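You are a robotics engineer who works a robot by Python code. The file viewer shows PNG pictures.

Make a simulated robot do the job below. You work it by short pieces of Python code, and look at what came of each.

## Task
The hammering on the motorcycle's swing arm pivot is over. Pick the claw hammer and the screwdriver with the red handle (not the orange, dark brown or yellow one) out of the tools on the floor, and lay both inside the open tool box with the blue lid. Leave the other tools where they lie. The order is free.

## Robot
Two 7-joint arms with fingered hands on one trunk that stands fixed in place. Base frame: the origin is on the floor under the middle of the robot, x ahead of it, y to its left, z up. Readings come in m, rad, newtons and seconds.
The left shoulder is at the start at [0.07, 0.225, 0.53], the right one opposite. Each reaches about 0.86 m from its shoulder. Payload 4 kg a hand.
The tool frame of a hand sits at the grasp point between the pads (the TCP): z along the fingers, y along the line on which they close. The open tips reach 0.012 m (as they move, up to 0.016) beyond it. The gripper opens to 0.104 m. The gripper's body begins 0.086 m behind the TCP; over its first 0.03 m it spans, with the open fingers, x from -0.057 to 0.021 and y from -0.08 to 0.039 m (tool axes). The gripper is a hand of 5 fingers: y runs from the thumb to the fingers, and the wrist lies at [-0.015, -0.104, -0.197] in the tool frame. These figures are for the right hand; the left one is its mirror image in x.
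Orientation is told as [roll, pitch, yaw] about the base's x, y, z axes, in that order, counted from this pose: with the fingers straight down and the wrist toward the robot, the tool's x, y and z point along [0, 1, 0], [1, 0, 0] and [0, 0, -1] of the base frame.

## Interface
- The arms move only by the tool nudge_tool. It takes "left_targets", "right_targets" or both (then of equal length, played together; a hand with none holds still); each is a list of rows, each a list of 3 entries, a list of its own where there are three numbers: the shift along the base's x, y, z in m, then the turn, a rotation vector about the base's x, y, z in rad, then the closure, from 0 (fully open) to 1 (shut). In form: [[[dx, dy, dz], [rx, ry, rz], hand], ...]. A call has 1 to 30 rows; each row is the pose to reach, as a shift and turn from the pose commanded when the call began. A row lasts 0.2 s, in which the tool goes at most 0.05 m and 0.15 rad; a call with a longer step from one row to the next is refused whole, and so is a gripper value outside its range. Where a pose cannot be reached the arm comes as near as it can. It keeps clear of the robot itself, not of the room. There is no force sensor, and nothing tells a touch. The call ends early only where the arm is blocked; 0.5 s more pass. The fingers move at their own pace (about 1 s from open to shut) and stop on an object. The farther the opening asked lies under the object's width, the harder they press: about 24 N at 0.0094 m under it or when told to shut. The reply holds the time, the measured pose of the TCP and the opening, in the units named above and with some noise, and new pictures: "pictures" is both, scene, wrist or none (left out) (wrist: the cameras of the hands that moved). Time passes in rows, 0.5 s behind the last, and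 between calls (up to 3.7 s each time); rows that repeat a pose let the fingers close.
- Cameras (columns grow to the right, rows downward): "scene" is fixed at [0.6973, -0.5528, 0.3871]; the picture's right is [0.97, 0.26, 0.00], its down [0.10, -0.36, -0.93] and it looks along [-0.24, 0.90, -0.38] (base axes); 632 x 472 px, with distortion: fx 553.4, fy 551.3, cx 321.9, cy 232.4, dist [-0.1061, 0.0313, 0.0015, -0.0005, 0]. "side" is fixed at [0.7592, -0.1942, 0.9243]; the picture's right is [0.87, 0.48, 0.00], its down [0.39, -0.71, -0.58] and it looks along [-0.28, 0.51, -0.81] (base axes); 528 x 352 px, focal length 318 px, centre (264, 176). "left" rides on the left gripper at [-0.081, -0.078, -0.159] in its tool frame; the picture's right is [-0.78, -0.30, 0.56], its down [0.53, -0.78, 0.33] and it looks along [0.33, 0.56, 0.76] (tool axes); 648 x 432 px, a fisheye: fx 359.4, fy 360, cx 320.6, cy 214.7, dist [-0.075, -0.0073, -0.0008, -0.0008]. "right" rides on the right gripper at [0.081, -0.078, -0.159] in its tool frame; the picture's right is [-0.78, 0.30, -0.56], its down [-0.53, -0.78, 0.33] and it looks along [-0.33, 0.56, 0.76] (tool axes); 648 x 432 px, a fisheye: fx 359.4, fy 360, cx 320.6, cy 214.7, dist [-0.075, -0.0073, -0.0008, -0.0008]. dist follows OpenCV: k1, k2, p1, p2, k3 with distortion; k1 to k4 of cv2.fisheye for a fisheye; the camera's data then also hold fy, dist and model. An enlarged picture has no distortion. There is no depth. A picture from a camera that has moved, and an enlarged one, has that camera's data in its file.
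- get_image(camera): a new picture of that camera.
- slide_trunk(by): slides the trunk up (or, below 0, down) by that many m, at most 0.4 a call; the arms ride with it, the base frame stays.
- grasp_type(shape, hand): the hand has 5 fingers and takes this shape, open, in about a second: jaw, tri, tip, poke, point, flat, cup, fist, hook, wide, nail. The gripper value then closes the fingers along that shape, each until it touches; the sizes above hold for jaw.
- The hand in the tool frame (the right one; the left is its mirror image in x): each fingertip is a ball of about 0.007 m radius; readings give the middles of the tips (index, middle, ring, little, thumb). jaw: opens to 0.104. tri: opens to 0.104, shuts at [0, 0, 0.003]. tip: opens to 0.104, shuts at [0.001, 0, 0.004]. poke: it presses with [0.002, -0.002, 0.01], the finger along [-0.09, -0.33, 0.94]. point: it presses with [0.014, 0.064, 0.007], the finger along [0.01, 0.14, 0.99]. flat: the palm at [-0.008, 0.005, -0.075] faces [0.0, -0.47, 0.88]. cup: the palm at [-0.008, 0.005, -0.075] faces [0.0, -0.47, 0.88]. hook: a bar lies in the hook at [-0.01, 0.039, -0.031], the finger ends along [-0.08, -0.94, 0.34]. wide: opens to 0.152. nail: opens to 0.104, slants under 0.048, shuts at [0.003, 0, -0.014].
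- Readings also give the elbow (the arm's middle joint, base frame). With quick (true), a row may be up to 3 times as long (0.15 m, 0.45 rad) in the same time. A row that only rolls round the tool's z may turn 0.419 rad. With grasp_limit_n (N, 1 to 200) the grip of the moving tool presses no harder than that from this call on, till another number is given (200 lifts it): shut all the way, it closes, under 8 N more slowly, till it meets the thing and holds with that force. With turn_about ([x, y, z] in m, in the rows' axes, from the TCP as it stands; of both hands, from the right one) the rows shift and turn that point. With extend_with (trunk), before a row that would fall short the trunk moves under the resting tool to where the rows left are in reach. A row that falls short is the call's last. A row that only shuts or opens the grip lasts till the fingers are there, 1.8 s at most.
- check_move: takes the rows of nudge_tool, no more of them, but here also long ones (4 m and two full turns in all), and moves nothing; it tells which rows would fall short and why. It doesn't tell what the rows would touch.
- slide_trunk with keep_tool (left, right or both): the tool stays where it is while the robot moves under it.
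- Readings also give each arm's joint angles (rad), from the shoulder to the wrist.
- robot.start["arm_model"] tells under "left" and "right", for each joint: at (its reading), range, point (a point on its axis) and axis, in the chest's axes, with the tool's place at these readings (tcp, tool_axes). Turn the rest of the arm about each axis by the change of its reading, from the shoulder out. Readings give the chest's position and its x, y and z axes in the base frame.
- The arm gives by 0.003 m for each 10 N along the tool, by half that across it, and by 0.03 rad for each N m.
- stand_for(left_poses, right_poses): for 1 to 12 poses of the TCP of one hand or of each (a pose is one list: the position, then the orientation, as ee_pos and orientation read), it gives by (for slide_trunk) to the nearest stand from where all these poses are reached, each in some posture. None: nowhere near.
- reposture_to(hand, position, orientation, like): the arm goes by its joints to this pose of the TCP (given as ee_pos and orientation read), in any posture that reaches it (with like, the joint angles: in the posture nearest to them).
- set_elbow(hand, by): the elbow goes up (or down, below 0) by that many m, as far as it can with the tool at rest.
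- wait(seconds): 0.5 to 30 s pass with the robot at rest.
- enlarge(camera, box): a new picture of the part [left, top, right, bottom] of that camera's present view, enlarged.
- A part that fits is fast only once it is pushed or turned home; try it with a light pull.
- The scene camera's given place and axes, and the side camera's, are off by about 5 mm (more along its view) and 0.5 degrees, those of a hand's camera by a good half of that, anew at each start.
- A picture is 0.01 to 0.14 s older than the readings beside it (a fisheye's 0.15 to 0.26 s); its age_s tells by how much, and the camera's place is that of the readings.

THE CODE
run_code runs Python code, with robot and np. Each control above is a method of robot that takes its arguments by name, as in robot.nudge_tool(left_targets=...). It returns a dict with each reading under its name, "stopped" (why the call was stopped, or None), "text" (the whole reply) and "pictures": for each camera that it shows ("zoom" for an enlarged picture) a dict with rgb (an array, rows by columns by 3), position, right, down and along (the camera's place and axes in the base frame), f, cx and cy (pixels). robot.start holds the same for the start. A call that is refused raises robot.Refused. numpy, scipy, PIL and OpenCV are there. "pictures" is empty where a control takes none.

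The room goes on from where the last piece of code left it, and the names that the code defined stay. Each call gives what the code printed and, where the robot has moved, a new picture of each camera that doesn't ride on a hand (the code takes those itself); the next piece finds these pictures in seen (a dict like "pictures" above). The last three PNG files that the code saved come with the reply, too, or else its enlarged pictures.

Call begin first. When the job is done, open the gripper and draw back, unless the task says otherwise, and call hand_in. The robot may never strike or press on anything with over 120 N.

Request:
begin()

```text
The code runs in /workdir/runs/start0.
time_s: 0.0
left_ee_pos: [0.1893, 0.5877, 0.2471]
left_orientation: [-0.001, 0.0, 0.0]
left_grip_width: 0.1037
left_shape: jaw
left_fingertips: [[-0.0061, 0.0581, 0.0029], [0.0109, 0.0597, 0.0034], [0.0277, 0.0601, -0.0006], [0.0428, 0.0571, -0.0191], [-0.0003, -0.0593, 0.0018]]
left_joint angles: [-0.7, 0.494, 1.356, 1.972, 1.347, -1.552, -0.651]
left_elbow: [-0.1072, 0.3976, 0.3137]
right_ee_pos: [0.5602, 0.0585, 0.2956]
right_orientation: [0.0, 0.001, 0.0]
right_grip_width: 0.1035
right_shape: jaw
right_fingertips: [[0.0062, 0.0582, 0.0025], [-0.011, 0.059, 0.0038], [-0.0277, 0.0586, -0.0003], [-0.0426, 0.0569, -0.0193], [0.0004, -0.0588, 0.0016]]
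right_joint angles: [1.525, 0.169, -1.63, 1.614, -2.265, 1.445, -1.63]
right_elbow: [0.397, -0.2593, 0.5134]
trunk travel left (down, up): [-0.025, 0.915]
chest position: [-0.0002, 0.0006, 0.5298]
chest axes: [[1.0, 0.0, -0.0001], [0.0, 1.0, -0.0002], [0.0001, 0.0002, 1.0]]
at 0 s; pictures: scene, side
```

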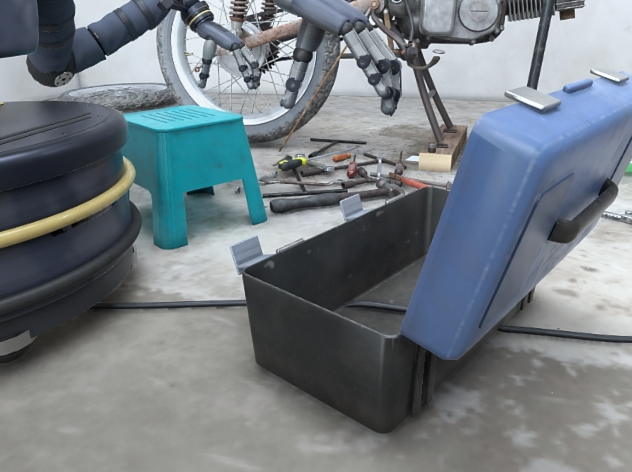

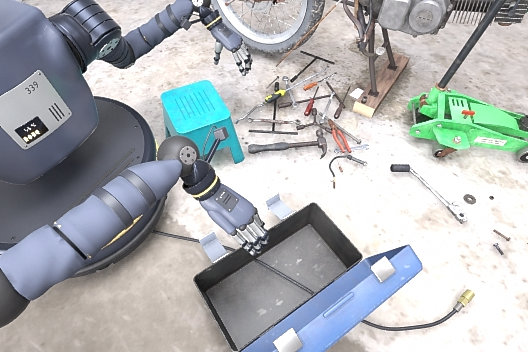

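```python
print(robot.start.keys())
print(robot.start['arm_model'])
from PIL import Image
def save(p,name):
    Image.fromarray(np.asarray(p['rgb']).astype(np.uint8)).save(name)
r=robot.enlarge(camera='side',box=[230,40,400,190])
print({k:v for k,v in r['pictures']['zoom'].items() if k!='rgb'}, r['pictures']['zoom']['rgb'].shape)
zs=r['pictures']['zoom']; save(zs,'zs.png')
r=robot.enlarge(camera='scene',box=[250,120,460,230])
zc=r['pictures']['zoom']; save(zc,'zc.png')
r=robot.get_image(camera='left'); save(r['pictures']['left'],'l.png')
print({k:v for k,v in r['pictures']['left'].items() if k!='rgb'})
```

```text
dict_keys(['stopped', 'text', 'time_s', 'left_ee_pos', 'left_orientation', 'left_grip_width', 'left_shape', 'left_fingertips', 'left_joint angles', 'left_elbow', 'right_ee_pos', 'right_orientation', 'right_grip_width', 'right_shape', 'right_fingertips', 'right_joint angles', 'right_elbow', 'trunk travel left (down, up)', 'chest position', 'chest axes', 'pictures', 'arm_model'])
{'left': {'at': [-0.70005, 0.49445, 1.35525, 1.9724, 1.34705, -1.5509, -0.65101], 'range': [[-1.15192, 2.96706], [-0.40143, 2.56563], [-2.56563, 2.56563], [0.03491, 2.51327], [-2.86234, 2.86234], [-2.00713, 2.00713], [-3.00197, 3.00197]], 'point': [[0.0699, 0.1549, 0.0001], [0.0699, 0.2249, 0.0001], [0.0138, 0.2719, -0.0665], [-0.1079, 0.3987, -0.2177], [-0.0506, 0.4743, -0.1825], [0.0858, 0.602, -0.0849], [0.1189, 0.602, -0.1288]], 'axis': [[0.0, -1.0, -0.0002], [0.7649, 0.0001, -0.6442], [0.567, -0.4747, 0.6732], [0.6818, -0.1881, -0.7069], [-0.647, -0.6059, -0.4628], [0.484, -0.7954, 0.3647], [-0.6019, -0.0001, 0.7986]], 'slides': [False, False, False, False, False, False, False], 'tcp': [0.1903, 0.587, -0.2822], 'tool_axes': [[-0.0001, 1.0, 0.0], [1.0, 0.0001, 0.0001], [0.0001, 0.0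, -1.0]]}, 'right': {'at': [1.52507, 0.1693, -1.62979, 1.61495, -2.26509, 1.44566, -1.62961], 'range': [[-1.15192, 2.96706], [-0.40143, 2.56563], [-2.56563, 2.56563], [0.03491, 2.51327], [-2.86234, 2.86234], [-2.00713, 2.00713], [-3.00197, 3.00197]], 'point': [[0.0699, -0.1551, 0.0], [0.0699, -0.2251, 0.0], [0.1674, -0.2418, -0.0044], [0.3982, -0.261, -0.0162], [0.4301, -0.1653, -0.0235], [0.4557, 0.0435, -0.0371], [0.4888, 0.0435, -0.081]], 'axis': [[0.0, -1.0, -0.0002], [-0.0457, 0.0002, -0.999], [0.9847, -0.1685, -0.045], [0.0555, 0.0579, 0.9968], [0.1217, 0.9905, -0.0643], [-0.7971, 0.0589, -0.6009], [0.602, 0.0002, -0.7985]], 'slides': [False, False, False, False, False, False, False], 'tcp': [0.5602, 0.0586, -0.2343], 'tool_axes': [[0.0, 1.0, 0.0003], [1.0, 0.0, 0.0002], [0.0002, 0.0003, -1.0]]}}
{'position': array([ 0.7592, -0.1942,  0.9243]), 'right': array([0.8749, 0.4843, 0.    ]), 'down': array([ 0.394 , -0.7118, -0.5815]), 'along': array([-0.2816,  0.5088, -0.8135]), 'f': 747.1, 'cx': 144.3, 'cy': 319.1, 'age_s': 0.087} (352, 528, 3)
{'position': array([0.1127, 0.5076, 0.4086]), 'right': array([-0.2971, -0.7761, -0.5562]), 'down': array([-0.7769,  0.5351, -0.3318]), 'along': array([ 0.5551,  0.3335, -0.762 ]), 'f': 359.4, 'cx': 320.6, 'cy': 214.7, 'fy': 360.0, 'dist': array([-0.075 , -0.0073, -0.0008, -0.0008]), 'model': 'fisheye', 'age_s': 0.211}
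at 0 s; pictures: zs.png, zc.png, l.png
```

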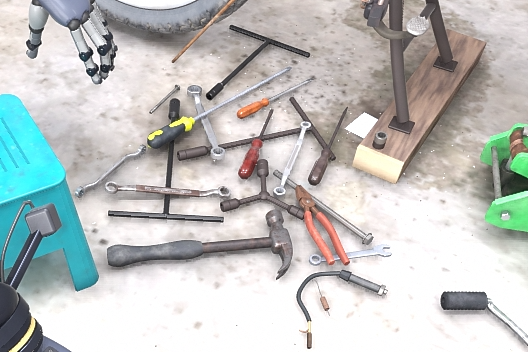

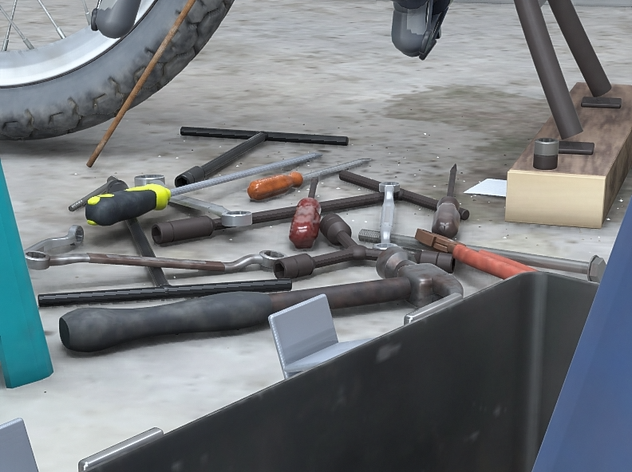

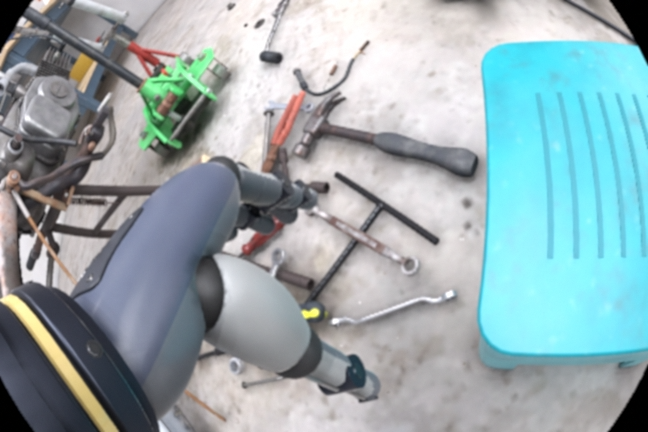

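```python
import cv2
def Kof(p): return np.array([[p['f'],0,p['cx']],[0,p.get('fy',p['f']),p['cy']],[0,0,1.]])
def Rof(p): return np.array([p['right'],p['down'],p['along']],float)
def ray(p,uv):
    uv=np.array(uv,float).reshape(-1,1,2)
    K=Kof(p)
    if p.get('dist') is not None and len(p['dist']):
        if p.get('model')=='fisheye': n=cv2.fisheye.undistortPoints(uv,K,np.array(p['dist'],float))
        else: n=cv2.undistortPoints(uv,K,np.array(p['dist'],float))
        n=n.reshape(-1,2)
    else: n=(uv.reshape(-1,2)-[K[0,2],K[1,2]])/[K[0,0],K[1,1]]
    d=np.c_[n,np.ones(len(n))]@Rof(p)
    return d/np.linalg.norm(d,axis=1,keepdims=True)
def onz(p,uv,z=0.):
    d=ray(p,uv); o=np.array(p['position'])
    return (o+d*((z-o[2])/d[:,2])[:,None]).squeeze()
def proj(p,P):
    P=np.array(P,float).reshape(-1,3); c=(P-p['position'])@Rof(p).T; K=Kof(p)
    if p.get('dist') is not None and len(p['dist']):
        if p.get('model')=='fisheye': u,_=cv2.fisheye.projectPoints(c.reshape(-1,1,3),np.zeros(3),np.zeros(3),K,np.array(p['dist'],float))
        else: u,_=cv2.projectPoints(c,np.zeros(3),np.zeros(3),K,np.array(p['dist'],float))
        return u.reshape(-1,2)
    return c[:,:2]/c[:,2:]*[K[0,0],K[1,1]]+[K[0,2],K[1,2]]
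def tri(*obs):
    A=np.zeros((3,3));b=np.zeros(3);L=[]
    for p,uv in obs:
        d=ray(p,uv)[0];o=np.array(p['position']);M=np.eye(3)-np.outer(d,d);A+=M;b+=M@o;L.append((M,o))
    X=np.linalg.solve(A,b)
    return X,[round(float(np.linalg.norm(M@(X-o))),4) for M,o in L]
np.set_printoptions(precision=4,suppress=True)
l0=r['pictures']['left']
S0=robot.start['pictures']
for n,a,b,c in [('ham end',(108,256),(63,333),(474,166)),('grip/shaft',(202,248),(270,303),(378,139)),('head',(277,241),(420,288),(315,123)),('red butt',(243,173),(303,237),None),('red tip',(272,110),None,None),('red neck',(257,140),(310,201),None)]:
    obs=[(zs,a)]+([(zc,b)] if b else [])+([(l0,c)] if c else [])
    print(n,tri(*obs) if len(obs)>1 else '',onz(zs,a,0.015))
r=robot.enlarge(camera='side',box=[285,70,345,130]); z1=r['pictures']['zoom']; save(z1,'z1.png')
r=robot.enlarge(camera='scene',box=[320,160,420,220]); z2=r['pictures']['zoom']; save(z2,'z2.png')
r=robot.enlarge(camera='side',box=[170,170,440,352]); z3=r['pictures']['zoom']; save(z3,'z3.png')
```

```text
ham end (array([0.3273, 0.4609, 0.0086]), [0.0035, 0.0066, 0.0044]) [0.3341 0.4546 0.015 ]
grip/shaft (array([0.4519, 0.5499, 0.0113]), [0.0051, 0.0055, 0.0042]) [0.4575 0.5421 0.015 ]
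head (array([0.5527, 0.6222, 0.0132]), [0.0057, 0.0089, 0.0101]) [0.557  0.6143 0.015 ]
red butt (array([0.4353, 0.74  , 0.0064]), [0.0049, 0.0049]) [0.4434 0.7309 0.015 ]
red tip  [0.4206 0.9108 0.015 ]
red neck (array([0.4246, 0.8208, 0.0154]), [0.0053, 0.0053]) [0.43   0.8208 0.015 ]
at 0 s; pictures: z1.png, z2.png, z3.png
```

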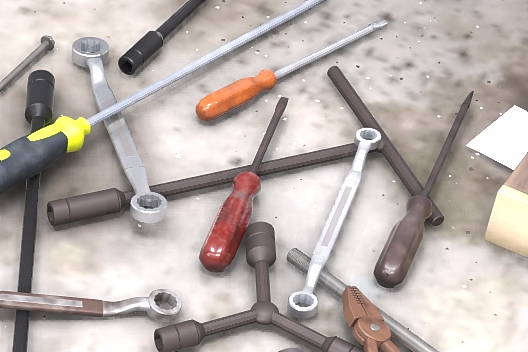

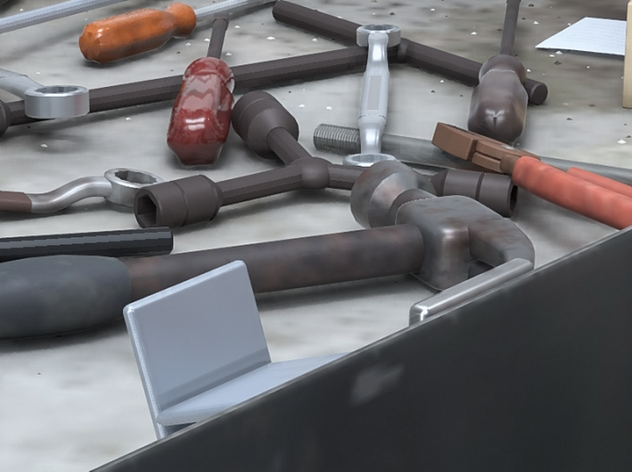

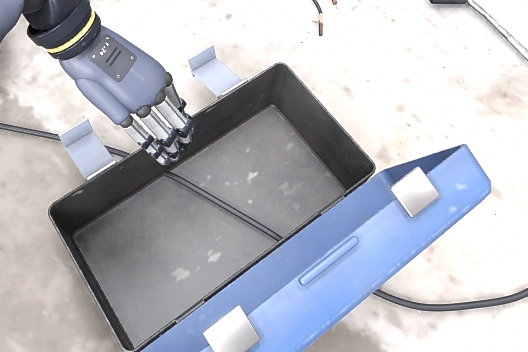

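```python
sc=S0['scene']; sd=S0['side']
for n,a,b in [('rim near-robot -y',(50,210),(243,272)),('rim near-robot +y',(280,63),(432,186)),('rim hinge -y',(130,351),(388,337))]:
    print(n,tri((z3,a),(sc,b)))
for z in (0.12,0.13,0.14):
    print(z,onz(z3,[(50,210),(280,63),(375,170),(130,351)],z))
print('floor',onz(z3,[(73,235),(273,103),(347,190)],0.004))
print('outer bottom',onz(sc,[(256,362),(386,433)],0))
print('lid',tri((z3,(415,190)),(sc,(609,73))),tri((z3,(231,331)),(sc,(532,97))))
print('latch',tri((z3,(200,55)),(sc,(349,197))),tri((z3,(73,127)),(sc,(244,241))))
print('stool',tri((sd,(230,117)),(sc,(243,116))),tri((sd,(177,133)),(sc,(160,132))), tri((sd,(208,81)),(sc,(190,105))))
print(onz(l0,[(484,50),(480,335)],0.2))
r=robot.get_image(camera='right'); r0=r['pictures']['right']; save(r0,'r.png')
```

```text
rim near-robot -y (array([ 0.4799, -0.0558,  0.1229]), [0.0021, 0.0021])
rim near-robot +y (array([0.6539, 0.2882, 0.1314]), [0.001, 0.001])
rim hinge -y (array([ 0.6534, -0.1425,  0.1223]), [0.0052, 0.0052])
0.12 [[ 0.4811 -0.0548  0.12  ]
 [ 0.6535  0.295   0.12  ]
 [ 0.8345  0.2028  0.12  ]
 [ 0.6584 -0.1421  0.12  ]]
0.13 [[ 0.4846 -0.0565  0.13  ]
 [ 0.6548  0.2889  0.13  ]
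 [ 0.8336  0.1978  0.13  ]
 [ 0.6596 -0.1428  0.13  ]]
0.14 [[ 0.488  -0.0583  0.14  ]
 [ 0.6561  0.2829  0.14  ]
 [ 0.8326  0.1929  0.14  ]
 [ 0.6609 -0.1434  0.14  ]]
floor [[ 0.4921 -0.0481  0.004 ]
 [ 0.6593  0.2891  0.004 ]
 [ 0.8184  0.209   0.004 ]]
outer bottom [[ 0.4825 -0.0456  0.    ]
 [ 0.6499 -0.1255 -0.    ]]
lid (array([0.8493, 0.0987, 0.3321]), [0.0063, 0.0063]) (array([ 0.7491, -0.0996,  0.3275]), [0.004, 0.004])
latch (array([0.5335, 0.2524, 0.1132]), [0.0053, 0.0053]) (array([0.4325, 0.0603, 0.1068]), [0.0019, 0.0019])
stool (array([0.296 , 0.4075, 0.2029]), [0.0048, 0.0048]) (array([0.1922, 0.2738, 0.1968]), [0.0009, 0.0009]) (array([0.1256, 0.5261, 0.1991]), [0.0061, 0.0061])
[[0.307  0.4138 0.2   ]
 [0.1311 0.533  0.2   ]]
at 0 s; pictures: r.png
```

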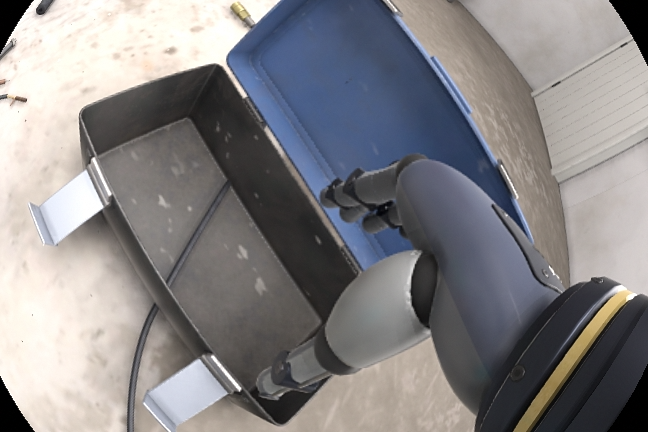

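```python
from scipy.spatial.transform import Rotation as Rot
from scipy.optimize import least_squares
from PIL import ImageDraw
R0=np.array([[0,1,0],[1,0,0],[0,0,-1.]]).T
def Rrpy(o): return Rot.from_euler('xyz',o).as_matrix()@R0
def rpyR(R): return Rot.from_matrix(R@R0.T).as_euler('xyz')
AM=robot.start['arm_model']
def fk(q,hand='left',chest=(0,0,0.53)):
    m=AM[hand]; R=np.eye(3); t=np.array(chest,float); pts=[]
    for i in range(7):
        p=np.array(m['point'][i]); a=np.array(m['axis'][i]); a=a/np.linalg.norm(a)
        pts.append(R@p+t)
        Ri=Rot.from_rotvec(a*(q[i]-m['at'][i])).as_matrix()
        t=R@(p-Ri@p)+t; R=R@Ri
    return R@np.array(m['tcp'])+t, R@np.array(m['tool_axes']).T, np.array(pts)
def ortho(p,x0,x1,y0,y1,z=0.01,res=0.0005,grid=0.05):
    xs=np.arange(x0,x1,res); ys=np.arange(y1,y0,-res)
    X,Y=np.meshgrid(xs,ys); P=np.c_[X.ravel(),Y.ravel(),np.full(X.size,z)]
    u=proj(p,P).astype(np.float32)
    im=cv2.remap(np.asarray(p['rgb']).astype(np.uint8),u[:,0].reshape(X.shape),u[:,1].reshape(X.shape),cv2.INTER_CUBIC)
    I=Image.fromarray(im); d=ImageDraw.Draw(I,'RGBA')
    if grid:
        for x in np.arange(np.ceil(x0/grid)*grid,x1,grid):
            d.line([((x-x0)/res,0),((x-x0)/res,I.size[1])],fill=(0,0,255,70)); d.text(((x-x0)/res+2,2),'%.2f'%x,fill=(0,0,255,255))
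        for y in np.arange(np.ceil(y0/grid)*grid,y1,grid):
            d.line([(0,(y1-y)/res),(I.size[0],(y1-y)/res)],fill=(0,0,255,70)); d.text((2,(y1-y)/res+2),'%.2f'%y,fill=(0,0,255,255))
    return I
ortho(zs,0.2,0.7,0.4,1.0,0.012,0.0007).save('o1.png')
ortho(l0,0.2,0.7,0.4,1.0,0.012,0.0007).save('o2.png')
zs0=zs; z10=z1; z20=z2; zc0=zc
def pose(pos,yaw,lean_x=0,lean_y=0):
    # lean about the tool's own axes
    R=Rrpy([0,0,np.radians(yaw)])@Rot.from_euler('xy',np.radians([lean_x,lean_y])).as_matrix()
    return list(pos)+list(rpyR(R))
for nm,ps in [('ham',pose((0.5,0.578,0.012),125.5)),('ham2',pose((0.5,0.578,0.012),-54.5)),('scr',pose((0.435,0.77,0.012),6)),('box',pose((0.657,0.12,0.03),-26.4)),('box2',pose((0.657,0.12,0.03),153.6))]:
    try: print(nm,robot.stand_for(left_poses=[ps])['text'])
    except Exception as e: print(nm,e)
```

```text
ham by: None
ham2 by: None
scr by: None
box by: 0.0
box2 by: None
at 0 s; pictures: scene, side, o1.png, o2.png
```

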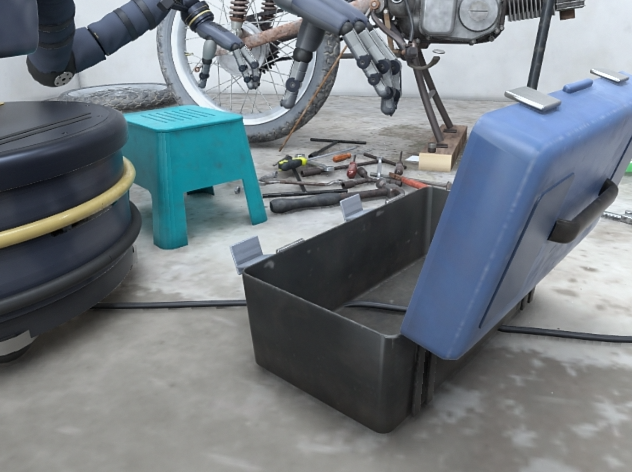

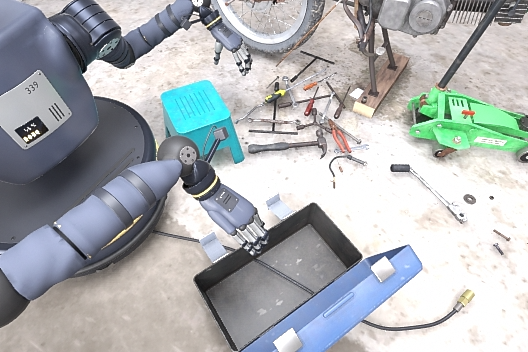

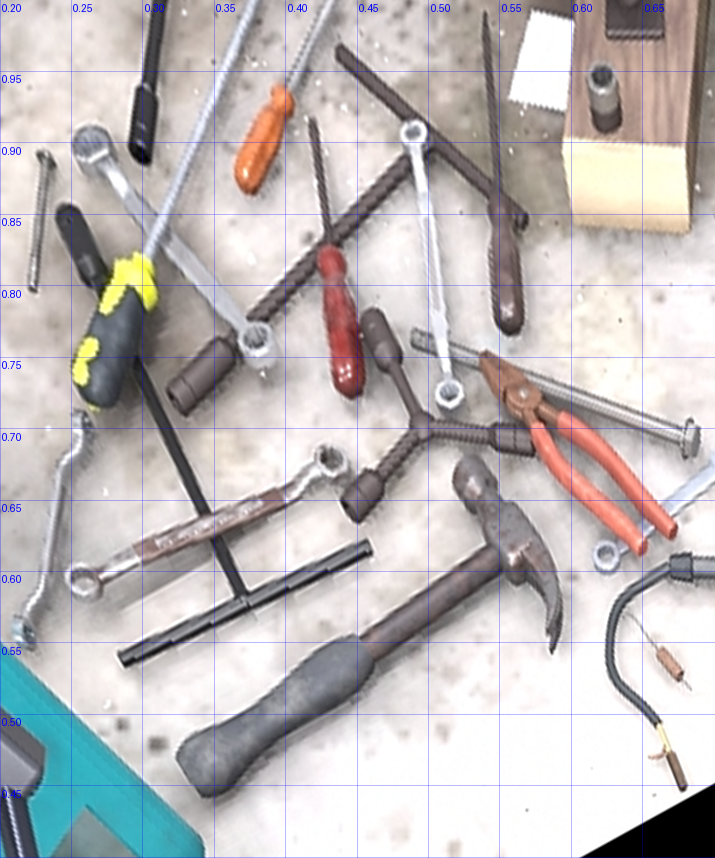

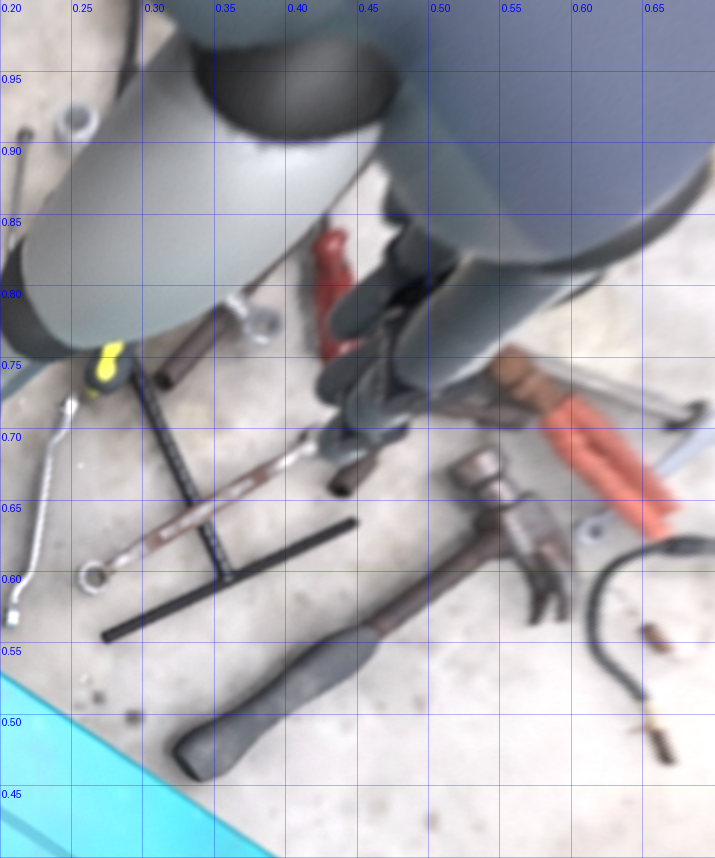

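```python
import time
rng=np.random.default_rng(0)
def _rv(a,t):
    K=np.array([[0,-a[2],a[1]],[a[2],0,-a[0]],[-a[1],a[0],0]]); return np.eye(3)+np.sin(t)*K+(1-np.cos(t))*K@K
AP={h:(np.array(AM[h]['point']),np.array(AM[h]['axis'])/np.linalg.norm(AM[h]['axis'],axis=1,keepdims=True),np.array(AM[h]['at']),np.array(AM[h]['tcp']),np.array(AM[h]['tool_axes']).T,np.array(AM[h]['range'])) for h in AM}
def fk(q,hand='left',cz=0.53,jac=False):
    Pp,Ax,at,tcp,TA,_=AP[hand]; R=np.eye(3); t=np.array([0,0,cz]); pts=[];axs=[]
    for i in range(7):
        pts.append(R@Pp[i]+t); axs.append(R@Ax[i])
        Ri=_rv(Ax[i],q[i]-at[i]); t=R@(Pp[i]-Ri@Pp[i])+t; R=R@Ri
    p=R@tcp+t; pts=np.array(pts); axs=np.array(axs)
    if jac: return p,R@TA,np.r_[np.cross(axs,p-pts).T,axs.T]
    return p,R@TA,pts
def ik(pos,R,q0,hand='left',cz=0.505,it=60,marg=0.03):
    lim=AP[hand][5]; q=np.array(q0,float); W=np.array([1,1,1,.25,.25,.25])
    for k in range(it):
        p,Rc,J=fk(q,hand,cz,True)
        e=np.r_[pos-p,Rot.from_matrix(R@Rc.T).as_rotvec()]*W
        if np.linalg.norm(e)<2e-4: break
        J=J*W[:,None]
        for _ in range(2):
            dq=J.T@np.linalg.solve(J@J.T+(1e-5+0.05*e@e)*np.eye(6),e)
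            bad=((q<=lim[:,0]+marg+1e-9)&(dq<0))|((q>=lim[:,1]-marg-1e-9)&(dq>0))
            if not bad.any(): break
            J[:,bad]=0
        q=np.clip(q+dq*min(1,0.4/max(1e-9,abs(dq).max())),lim[:,0]+marg,lim[:,1]-marg)
    return q,np.linalg.norm(e)
def ikm(ps,n=8,hand='left',cz=0.505):
    lim=AP[hand][5]; out=[]
    for i in range(n):
        out.append(ik(np.array(ps[:3]),Rrpy(ps[3:]),rng.uniform(lim[:,0],lim[:,1])*0.8,hand,cz))
    out.sort(key=lambda x:x[1]); return out
t=time.time()
for nm,ps in [('ham',pose((0.5,0.578,0.012),125.5)),('ham2',pose((0.5,0.578,0.012),-54.5)),('scr',pose((0.435,0.77,0.012),6)),('scr2',pose((0.435,0.77,0.012),186)),('box',pose((0.657,0.12,0.03),-26.4)),('box2',pose((0.657,0.12,0.03),153.6))]:
    o=ikm(ps,12); print(nm)
    for q,e in o[:4]: print('  ',q.round(2),round(e,4))
print(time.time()-t)
p,R,pts=fk(AP['left'][2]); print((pts-p)@R)
```

```text
ham
   [ 1.29  0.26  2.51  0.65  0.13  0.92 -1.21] 0.0
   [ 0.89  0.14  1.2   0.65  1.66  1.26 -1.52] 0.0
   [ 1.06  0.12  1.7   0.65 -2.02 -1.08  1.66] 0.0
   [ 1.29  0.26  2.51  0.65  0.13  0.92 -1.21] 0.0
ham2
   [ 0.91  0.5   1.57  0.51 -0.41 -1.56 -2.16] 0.016
   [ 0.6   0.73  0.14  0.46  1.14 -1.45 -1.83] 0.0209
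   [ 1.15  0.88 -2.54  0.47  0.41  1.11  0.98] 0.0216
   [ 0.61  0.78 -0.08  0.46  1.36 -1.4  -1.81] 0.0224
scr
   [ 0.95  0.76  2.16  0.46 -0.74 -1.04 -1.65] 0.0358
   [ 1.01  1.11 -2.43  0.5   0.68  0.62  1.47] 0.0423
   [ 0.35  0.9   0.25  0.46  1.35 -0.91 -1.15] 0.046
   [ 0.34  0.93  0.11  0.46 -1.66  0.88  2.  ] 0.0488
scr2
   [ 1.01  0.54  1.64  0.47  1.5   1.42 -0.92] 0.1049
   [ 0.69  0.69  0.46  0.46 -0.24 -1.66  2.38] 0.1053
   [ 1.07  0.55  1.83  0.46  1.26  1.37 -0.91] 0.1058
   [ 0.84  0.97 -0.99  0.46  1.07 -1.58  2.66] 0.1062
box
   [ 0.61  0.16 -0.46  1.05 -2.65  0.93  2.95] 0.0
   [ 0.57 -0.22  0.24  1.05  0.07 -1.04 -0.65] 0.0
   [ 0.79  0.35 -0.99  1.05  0.76 -0.76  0.12] 0.0
   [ 1.02  0.43 -1.48  1.05  0.96 -0.58  0.36] 0.0
box2
   [ 1.03 -0.37  0.8   0.46 -1.06 -1.79  2.73] 0.0845
   [ 1.03 -0.37  0.77  0.46 -1.04 -1.8   2.73] 0.0846
   [ 1.01 -0.37  0.69  0.46 -0.96 -1.81  2.74] 0.0851
   [ 1.07 -0.37  1.04  0.47  1.83  1.73 -0.44] 0.0868
2.1195008754730225
[[-0.4321 -0.1204 -0.2823]
 [-0.3621 -0.1204 -0.2823]
 [-0.3151 -0.1765 -0.2157]
 [-0.1883 -0.2982 -0.0645]
 [-0.1127 -0.2409 -0.0997]
 [ 0.015  -0.1045 -0.1973]
 [ 0.015  -0.0714 -0.1534]]
at 0 s; pictures: none, as the robot has not moved
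```

```python
ST=dict(robot.start)
def upd(r):
    for k,v in r.items():
        if k not in('pictures','text'): ST[k]=v
    return r
CMD={h:(np.array(ST[h+'_ee_pos']),Rrpy(ST[h+'_orientation'])) for h in('left','right')}
GR={'left':0.,'right':0.}
def meas(h): return np.array(ST[h+'_ee_pos']),Rrpy(ST[h+'_orientation'])
def sync(h): CMD[h]=meas(h)
def mkrows(h,wps,step=0.04,rstep=0.12,g=None):
    p0,Rc=CMD[h]; p,R=p0,Rc; rows=[]; g=GR[h] if g is None else g
    for w in wps:
        p1=np.array(w[:3],float); R1=Rrpy(w[3:6]) if len(w)>3 else R
        rv=Rot.from_matrix(R1@R.T).as_rotvec()
        n=max(1,int(np.ceil(max(np.linalg.norm(p1-p)/step,np.linalg.norm(rv)/rstep))))
        for i in range(1,n+1):
            s=i/n; Ri=Rot.from_rotvec(rv*s).as_matrix()@R
            rows.append([list(map(float,p+(p1-p)*s-p0)),list(map(float,Rot.from_matrix(Ri@Rc.T).as_rotvec())),float(g)])
        p,R=p1,R1
    return rows,(p,R)
def show(h):
    print(h,'pos',np.array(ST[h+'_ee_pos']),'rpy',np.degrees(ST[h+'_orientation']).round(1),'w',ST[h+'_grip_width'],'q',np.array(ST[h+'_joint angles']).round(2),'elb',ST[h+'_elbow'],'chest',ST['chest position'][2],'stopped',ST['stopped'])
def go(h,*wps,step=0.04,rstep=0.12,g=None,quiet=False,**kw):
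    rows,end=mkrows(h,wps,step,rstep,g)
    if g is not None: GR[h]=g
    p0,Rc=CMD[h]
    while rows:
        ch=rows[:30]; rows=rows[30:]
        r=upd(robot.nudge_tool(**{h+'_targets':ch},**kw))
        if r['stopped']:
            print('STOPPED',r['text']); sync(h); return r
        d=np.array(ch[-1][0]); Rd=Rot.from_rotvec(ch[-1][1])
        rows=[[list(map(float,np.array(a)-d)),list(map(float,(Rot.from_rotvec(b)*Rd.inv()).as_rotvec())),c] for a,b,c in rows]
    CMD[h]=end
    e=np.linalg.norm(meas(h)[0]-end[0])
    if e>0.006: print('ERR',e,r['text'])
    if not quiet: show(h)
    return r
def chk(h,*wps):
    rows,_=mkrows(h,wps,0.3,0.6)
    t=robot.check_move(**{h+'_targets':rows})['text']; print(t); return t
def snap(cam='left',name=None):
    p=robot.get_image(camera=cam)['pictures'][cam]
    if name: save(p,name)
    return p
go('left',pose((0.25,0.58,0.35),0))
chk('right',pose((0.45,-0.05,0.42),0),pose((0.36,-0.30,0.42),30))
go('right',pose((0.45,-0.05,0.42),0),pose((0.36,-0.30,0.42),30))
r=upd(robot.slide_trunk(by=-0.025)); print(r['text']); sync('left'); sync('right')
```

```text
left pos [0.2506 0.5778 0.3504] rpy [-0.1  0.1  0. ] w 0.1037 q [-0.67  0.78  1.41  2.01  1.42 -1.67 -0.34] elb [-0.0633, 0.4681, 0.3546] chest 0.5298 stopped None
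every row is in reach
right fingertips at the last pose, as now bent (base frame): [[0.407, -0.266, 0.417], [0.417, -0.28, 0.416], [0.425, -0.295, 0.42], [0.431, -0.309, 0.439], [0.309, -0.329, 0.418]]
right pos [ 0.3623 -0.3001  0.4203] rpy [-0.2 -0.3 29.8] w 0.1037 q [ 1.6   1.7  -1.23  2.42 -1.44  1.18 -2.9 ] elb [0.0422, -0.5541, 0.5348] chest 0.5298 stopped None
time_s: 5.0
left_ee_pos: [0.2505, 0.5801, 0.3256]
left_orientation: [-0.001, 0.0, 0.0]
left_grip_width: 0.1037
left_shape: jaw
left_fingertips: [[-0.0061, 0.0581, 0.0029], [0.0109, 0.0597, 0.0034], [0.0277, 0.0601, -0.0006], [0.0428, 0.0571, -0.0191], [-0.0003, -0.0593, 0.0018]]
left_joint angles: [-0.668, 0.777, 1.407, 2.009, 1.414, -1.665, -0.347]
left_elbow: [-0.0658, 0.4723, 0.3304]
right_ee_pos: [0.3628, -0.3007, 0.3943]
right_orientation: [-0.003, 0.0, 0.52]
right_grip_width: 0.1037
right_shape: jaw
right_fingertips: [[0.0062, 0.0582, 0.0025], [-0.011, 0.059, 0.0038], [-0.0277, 0.0586, -0.0003], [-0.0426, 0.0569, -0.0193], [0.0004, -0.0588, 0.0016]]
right_joint angles: [1.641, 1.703, -1.274, 2.419, -1.449, 1.185, -2.902]
right_elbow: [0.0452, -0.5563, 0.51]
trunk travel left (down, up): [0.0, 0.94]
chest position: [0.0001, 0.0003, 0.5076]
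chest axes: [[1.0, 0.0, -0.0001], [0.0, 1.0, -0.0001], [0.0001, 0.0001, 1.0]]
at 5 s; pictures: scene, side
```

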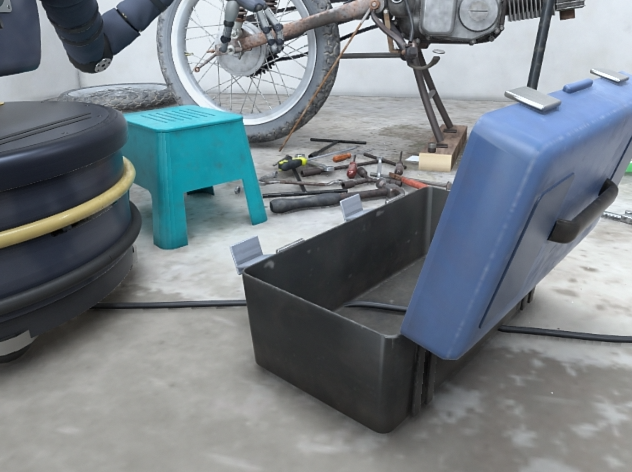

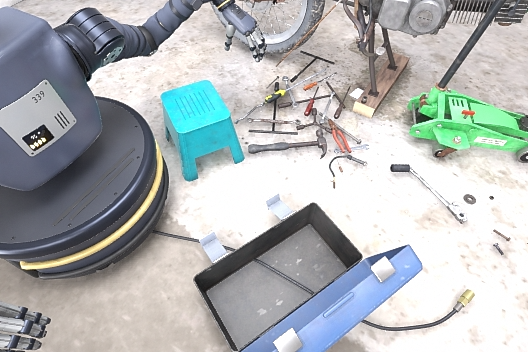

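```python
SH=np.array([0.0699,0.2252,0.507])
def wd(ps):
    w=np.array(ps[:3])+Rrpy(ps[3:])@np.array([0.015,-0.1045,-0.1973]); return np.linalg.norm(w-SH)
for q4 in (0.46,0.6,0.7,0.8,1.0):
    q=np.array([0,0,0,q4,0,0,0]); print(q4,np.linalg.norm(fk(q,cz=0.507)[2][5]-SH))
print(Rrpy(pose((0,0,0),0,0,20)[3:]).round(2))
print(Rrpy(pose((0,0,0),0,-20,0)[3:]).round(2))
print('screwdriver')
for P in [(0.435,0.75,0.012),(0.43,0.795,0.015)]:
  for lx in (0,-10,-20,-30):
    print(P,lx,[round(wd(pose(P,8,lx,ly)),3) for ly in (0,10,20,25,30,35,40,50)])
print('hammer')
for yaw in (125.5,-54.5):
  for lx in (10,0,-10):
    print(yaw,lx,[round(wd(pose((0.495,0.58,0.012),yaw,lx,ly)),3) for ly in (-20,-10,0,10,15,20,30)])
```

```text
0.46 0.6321000366584192
0.6 0.6230876729107886
0.7 0.6147805955700328
0.8 0.6049386237806921
1.0 0.5807525366004966
[[ 0.    1.    0.  ]
 [ 0.94  0.    0.34]
 [ 0.34  0.   -0.94]]
[[ 0.    0.94  0.34]
 [ 1.    0.    0.  ]
 [ 0.    0.34 -0.94]]
screwdriver
(0.435, 0.75, 0.012) 0 [np.float64(0.657), np.float64(0.632), np.float64(0.612), np.float64(0.604), np.float64(0.597), np.float64(0.591), np.float64(0.588), np.float64(0.586)]
(0.435, 0.75, 0.012) -10 [np.float64(0.651), np.float64(0.629), np.float64(0.61), np.float64(0.603), np.float64(0.596), np.float64(0.592), np.float64(0.588), np.float64(0.586)]
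(0.435, 0.75, 0.012) -20 [np.float64(0.652), np.float64(0.633), np.float64(0.617), np.float64(0.61), np.float64(0.605), np.float64(0.601), np.float64(0.598), np.float64(0.596)]
(0.435, 0.75, 0.012) -30 [np.float64(0.66), np.float64(0.645), np.float64(0.632), np.float64(0.626), np.float64(0.622), np.float64(0.618), np.float64(0.616), np.float64(0.613)]
(0.43, 0.795, 0.015) 0 [np.float64(0.69), np.float64(0.665), np.float64(0.643), np.float64(0.634), np.float64(0.626), np.float64(0.62), np.float64(0.615), np.float64(0.611)]
(0.43, 0.795, 0.015) -10 [np.float64(0.685), np.float64(0.661), np.float64(0.641), np.float64(0.633), np.float64(0.626), np.float64(0.621), np.float64(0.616), np.float64(0.613)]
(0.43, 0.795, 0.015) -20 [np.float64(0.686), np.float64(0.666), np.float64(0.648), np.float64(0.641), np.float64(0.635), np.float64(0.63), np.float64(0.627), np.float64(0.623)]
(0.43, 0.795, 0.015) -30 [np.float64(0.693), np.float64(0.677), np.float64(0.663), np.float64(0.657), np.float64(0.652), np.float64(0.648), np.float64(0.645), np.float64(0.642)]
hammer
125.5 10 [np.float64(0.555), np.float64(0.578), np.float64(0.607), np.float64(0.641), np.float64(0.659), np.float64(0.677), np.float64(0.714)]
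125.5 0 [np.float64(0.57), np.float64(0.591), np.float64(0.617), np.float64(0.648), np.float64(0.664), np.float64(0.681), np.float64(0.715)]
125.5 -10 [np.float64(0.591), np.float64(0.609), np.float64(0.632), np.float64(0.658), np.float64(0.672), np.float64(0.687), np.float64(0.717)]
-54.5 10 [np.float64(0.715), np.float64(0.678), np.float64(0.643), np.float64(0.611), np.float64(0.596), np.float64(0.583), np.float64(0.561)]
-54.5 0 [np.float64(0.723), np.float64(0.689), np.float64(0.657), np.float64(0.628), np.float64(0.614), np.float64(0.602), np.float64(0.582)]
-54.5 -10 [np.float64(0.732), np.float64(0.703), np.float64(0.675), np.float64(0.649), np.float64(0.638), np.float64(0.627), np.float64(0.61)]
at 5 s; pictures: none, as the robot has not moved
```

```python
V=[]
ps=pose((0.40,0.68,0.22),0,0,10)
chk('left',ps)
go('left',ps); upd(robot.wait(seconds=0.5))
V.append(snap('left','a.png'))
ortho(V[-1],0.2,0.7,0.4,1.0,0.012,0.0007).save('o1.png')
```

```text
every row is in reach
left fingertips at the last pose, as now bent (base frame): [[0.458, 0.674, 0.216], [0.459, 0.691, 0.218], [0.46, 0.707, 0.225], [0.457, 0.718, 0.246], [0.341, 0.68, 0.218]]
left pos [0.4003 0.6785 0.2192] rpy [10.  -0.1 -0.2] w 0.1037 q [-0.43  1.07  0.74  1.49  1.22 -1.11 -0.49] elb [0.0218, 0.5226, 0.3628] chest 0.5044 stopped None
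at 7 s; pictures: scene, side, a.png, o1.png
```

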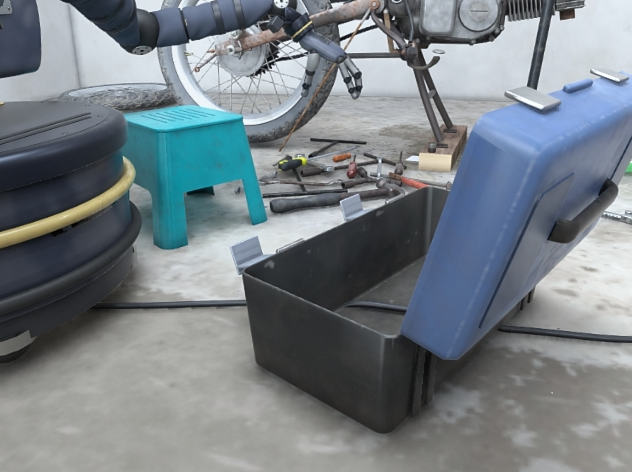

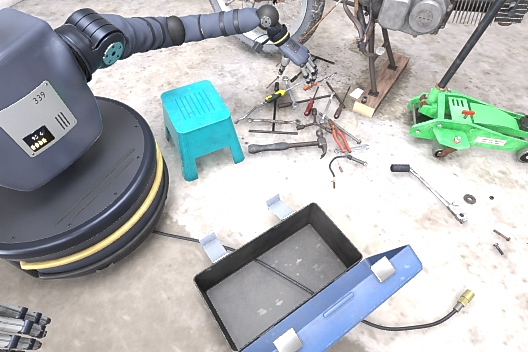

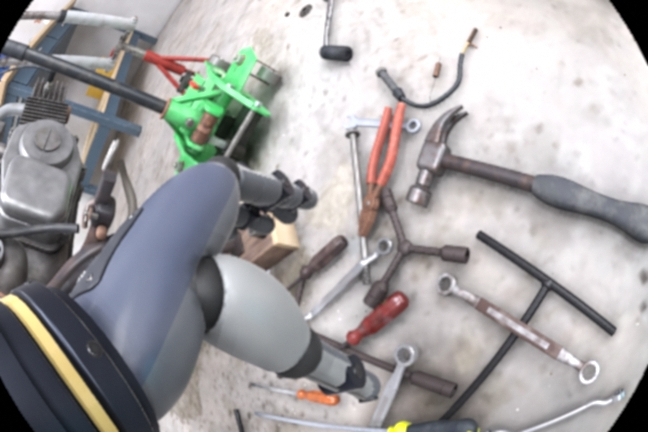

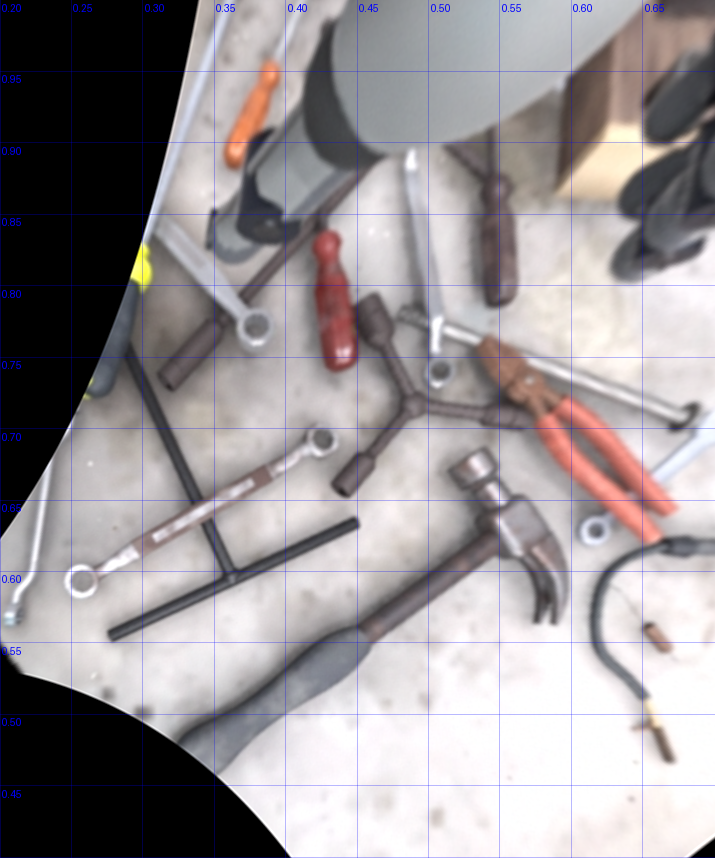

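```python
H=np.array([0.50,0.588,0.012])
up=np.array([0,0,1.])
print('A')
chk('left',pose((0.46,0.62,0.22),60),pose(H+0.18*up,125.5),pose(H+0.08*up,125.5),pose(H,125.5),pose(H+0.25*up,125.5),pose((0.55,0.4,0.27),50),pose((0.58,0.25,0.27),-26.4),pose((0.635,0.03,0.25),-26.4),pose((0.635,0.03,0.02),-26.4))
print('B')
chk('left',pose(H+0.18*up,-54.5,0,15),pose(H+0.08*up,-54.5,0,15),pose(H,-54.5,0,15),pose(H+0.25*up,-54.5,0,15),pose((0.68,0.13,0.25),-26.4,0,15),pose((0.68,0.13,0.02),-26.4,0,15))
```

```text
A
every row is in reach
left fingertips at the last pose, as now bent (base frame): [[0.684, -0.002, 0.017], [0.693, 0.013, 0.016], [0.701, 0.028, 0.02], [0.705, 0.042, 0.039], [0.582, 0.055, 0.018]]
B
every row is in reach
left fingertips at the last pose, as now bent (base frame): [[0.73, 0.099, 0.015], [0.738, 0.113, 0.019], [0.746, 0.127, 0.027], [0.747, 0.137, 0.049], [0.628, 0.156, 0.018]]
at 7 s; pictures: scene, side
```

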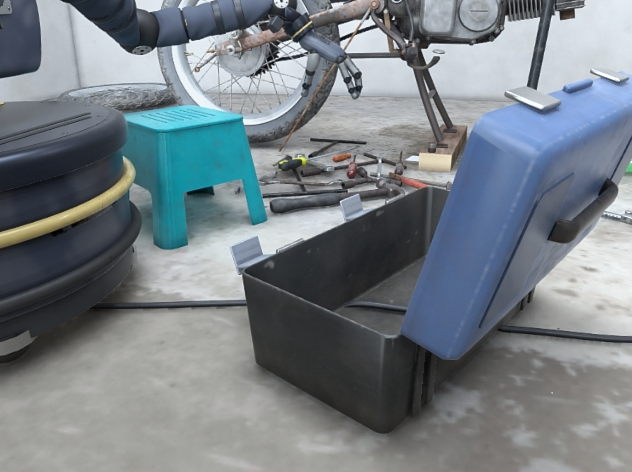

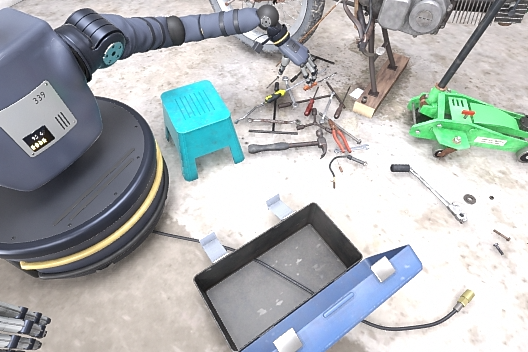

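```python
go('left',pose((0.47,0.66,0.20),60)); upd(robot.wait(seconds=0.5))
V.append(snap('left'))
ortho(V[-1],0.2,0.7,0.4,1.0,0.012,0.0007).save('o1.png')
go('left',pose(H+0.16*up,125.5)); upd(robot.wait(seconds=0.5))
V.append(snap('left','a.png'))
ortho(V[-1],0.2,0.7,0.4,1.0,0.012,0.0007).save('o2.png')
```

```text
left pos [0.471  0.6588 0.1999] rpy [ 0.1  0.1 59.9] w 0.1037 q [ 0.1   1.05  0.16  1.49  0.52 -1.36  0.9 ] elb [0.1061, 0.5113, 0.3461] chest 0.5044 stopped None
left pos [0.5001 0.5867 0.1707] rpy [  0.3   0.1 125.7] w 0.1037 q [ 0.68  0.62 -0.06  1.1  -0.13 -2.01  1.73] elb [0.2557, 0.4158, 0.3076] chest 0.5046 stopped None
at 13 s; pictures: scene, side, o1.png, a.png, o2.png
```

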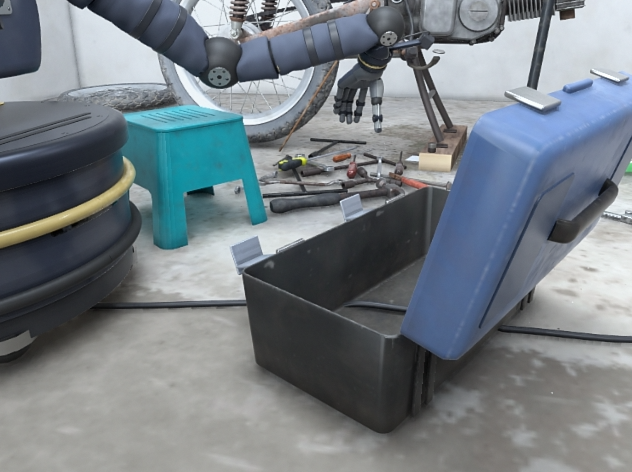

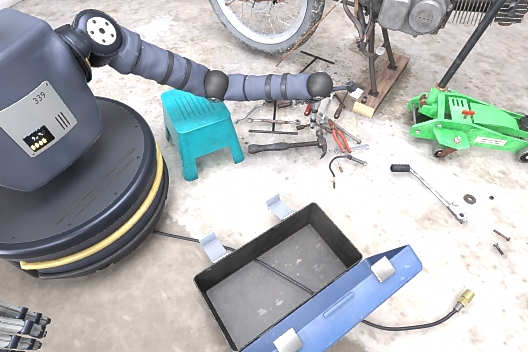

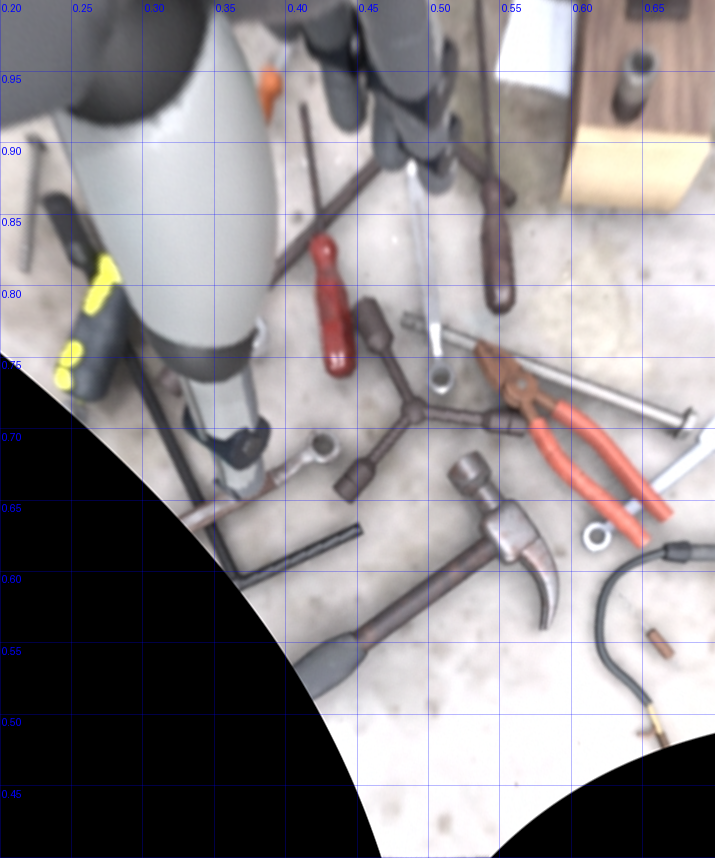

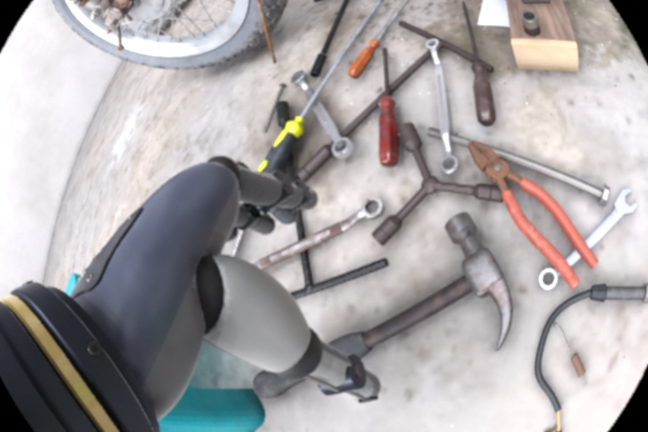

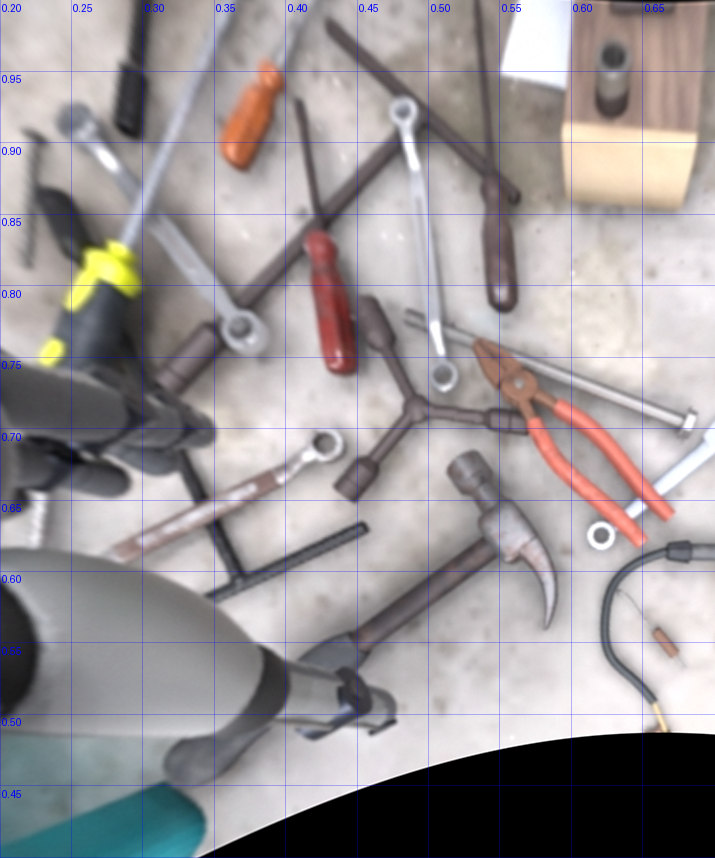

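```python
r=upd(robot.set_elbow(hand='left',by=0.15)); print(r['text'][:200]); show('left')
def grip(h,g,n=1,**kw):
    GR[h]=g
    r=upd(robot.nudge_tool(**{h+'_targets':[[[0,0,0],[0,0,0],g]]*n},**kw))
    print(g,'w',ST[h+'_grip_width'],'pos',ST[h+'_ee_pos'],ST[h+'_fingertips'],r['stopped'])
    return r
for g in (0.2,0.4,0.55,0.7,0.8):
    grip('left',g)
r=robot.enlarge(camera='scene',box=[310,40,430,140]); save(r['pictures']['zoom'],'z1.png')
snap('left','a.png')
grip('left',0.45)
```

```text
time_s: 15.4
left_ee_pos: [0.5007, 0.5878, 0.172]
left_orientation: [0.004, 0.0, 2.189]
left_grip_width: 0.1037
left_shape: jaw
left_fingertips: [[-0.0061, 0.0581, 0.0029], [0.0109, 0.0597, 0.0034], [
left pos [0.5007 0.5878 0.172 ] rpy [  0.2   0.  125.4] w 0.1037 q [ 1.38 -0.03  1.7   1.11 -2.09 -1.12  1.3 ] elb [0.3954, 0.2331, 0.435] chest 0.5037 stopped None
0.2 w 0.0826 pos [0.5005, 0.5877, 0.1719] [[-0.006, 0.0486, 0.0039], [0.0112, 0.0476, 0.0039], [0.0264, 0.0488, -0.0001], [0.0434, 0.0486, -0.0156], [0.0, -0.0489, 0.003]] None
0.4 w 0.0608 pos [0.5006, 0.5877, 0.172] [[-0.0059, 0.0381, 0.0041], [0.011, 0.0379, 0.0038], [0.0271, 0.0382, -0.0007], [0.043, 0.0408, -0.0127], [0.0003, -0.0369, 0.0033]] None
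0.55 w 0.0461 pos [0.5006, 0.5877, 0.1719] [[-0.0064, 0.0299, 0.0043], [0.0109, 0.0297, 0.0034], [0.0268, 0.0308, 0.0002], [0.0429, 0.0329, -0.0118], [0.0003, -0.0314, 0.0028]] None
0.7 w 0.0331 pos [0.5006, 0.5877, 0.1719] [[-0.0059, 0.0227, 0.0038], [0.0104, 0.0229, 0.0034], [0.0277, 0.0231, 0.0001], [0.0431, 0.0255, -0.0114], [-0.0002, -0.0232, 0.0027]] None
0.8 w 0.0211 pos [0.5006, 0.5877, 0.172] [[-0.0061, 0.0152, 0.0038], [0.011, 0.0164, 0.0031], [0.0276, 0.018, 0.0003], [0.0432, 0.0198, -0.012], [-0.0012, -0.0128, 0.0008]] None
0.45 w 0.0555 pos [0.5006, 0.5877, 0.1719] [[-0.0056, 0.0359, 0.0038], [0.0112, 0.0357, 0.0038], [0.0273, 0.036, -0.0007], [0.0436, 0.0381, -0.0123], [-0.0003, -0.0375, 0.0031]] None
at 23 s; pictures: scene, side, z1.png, a.png
```

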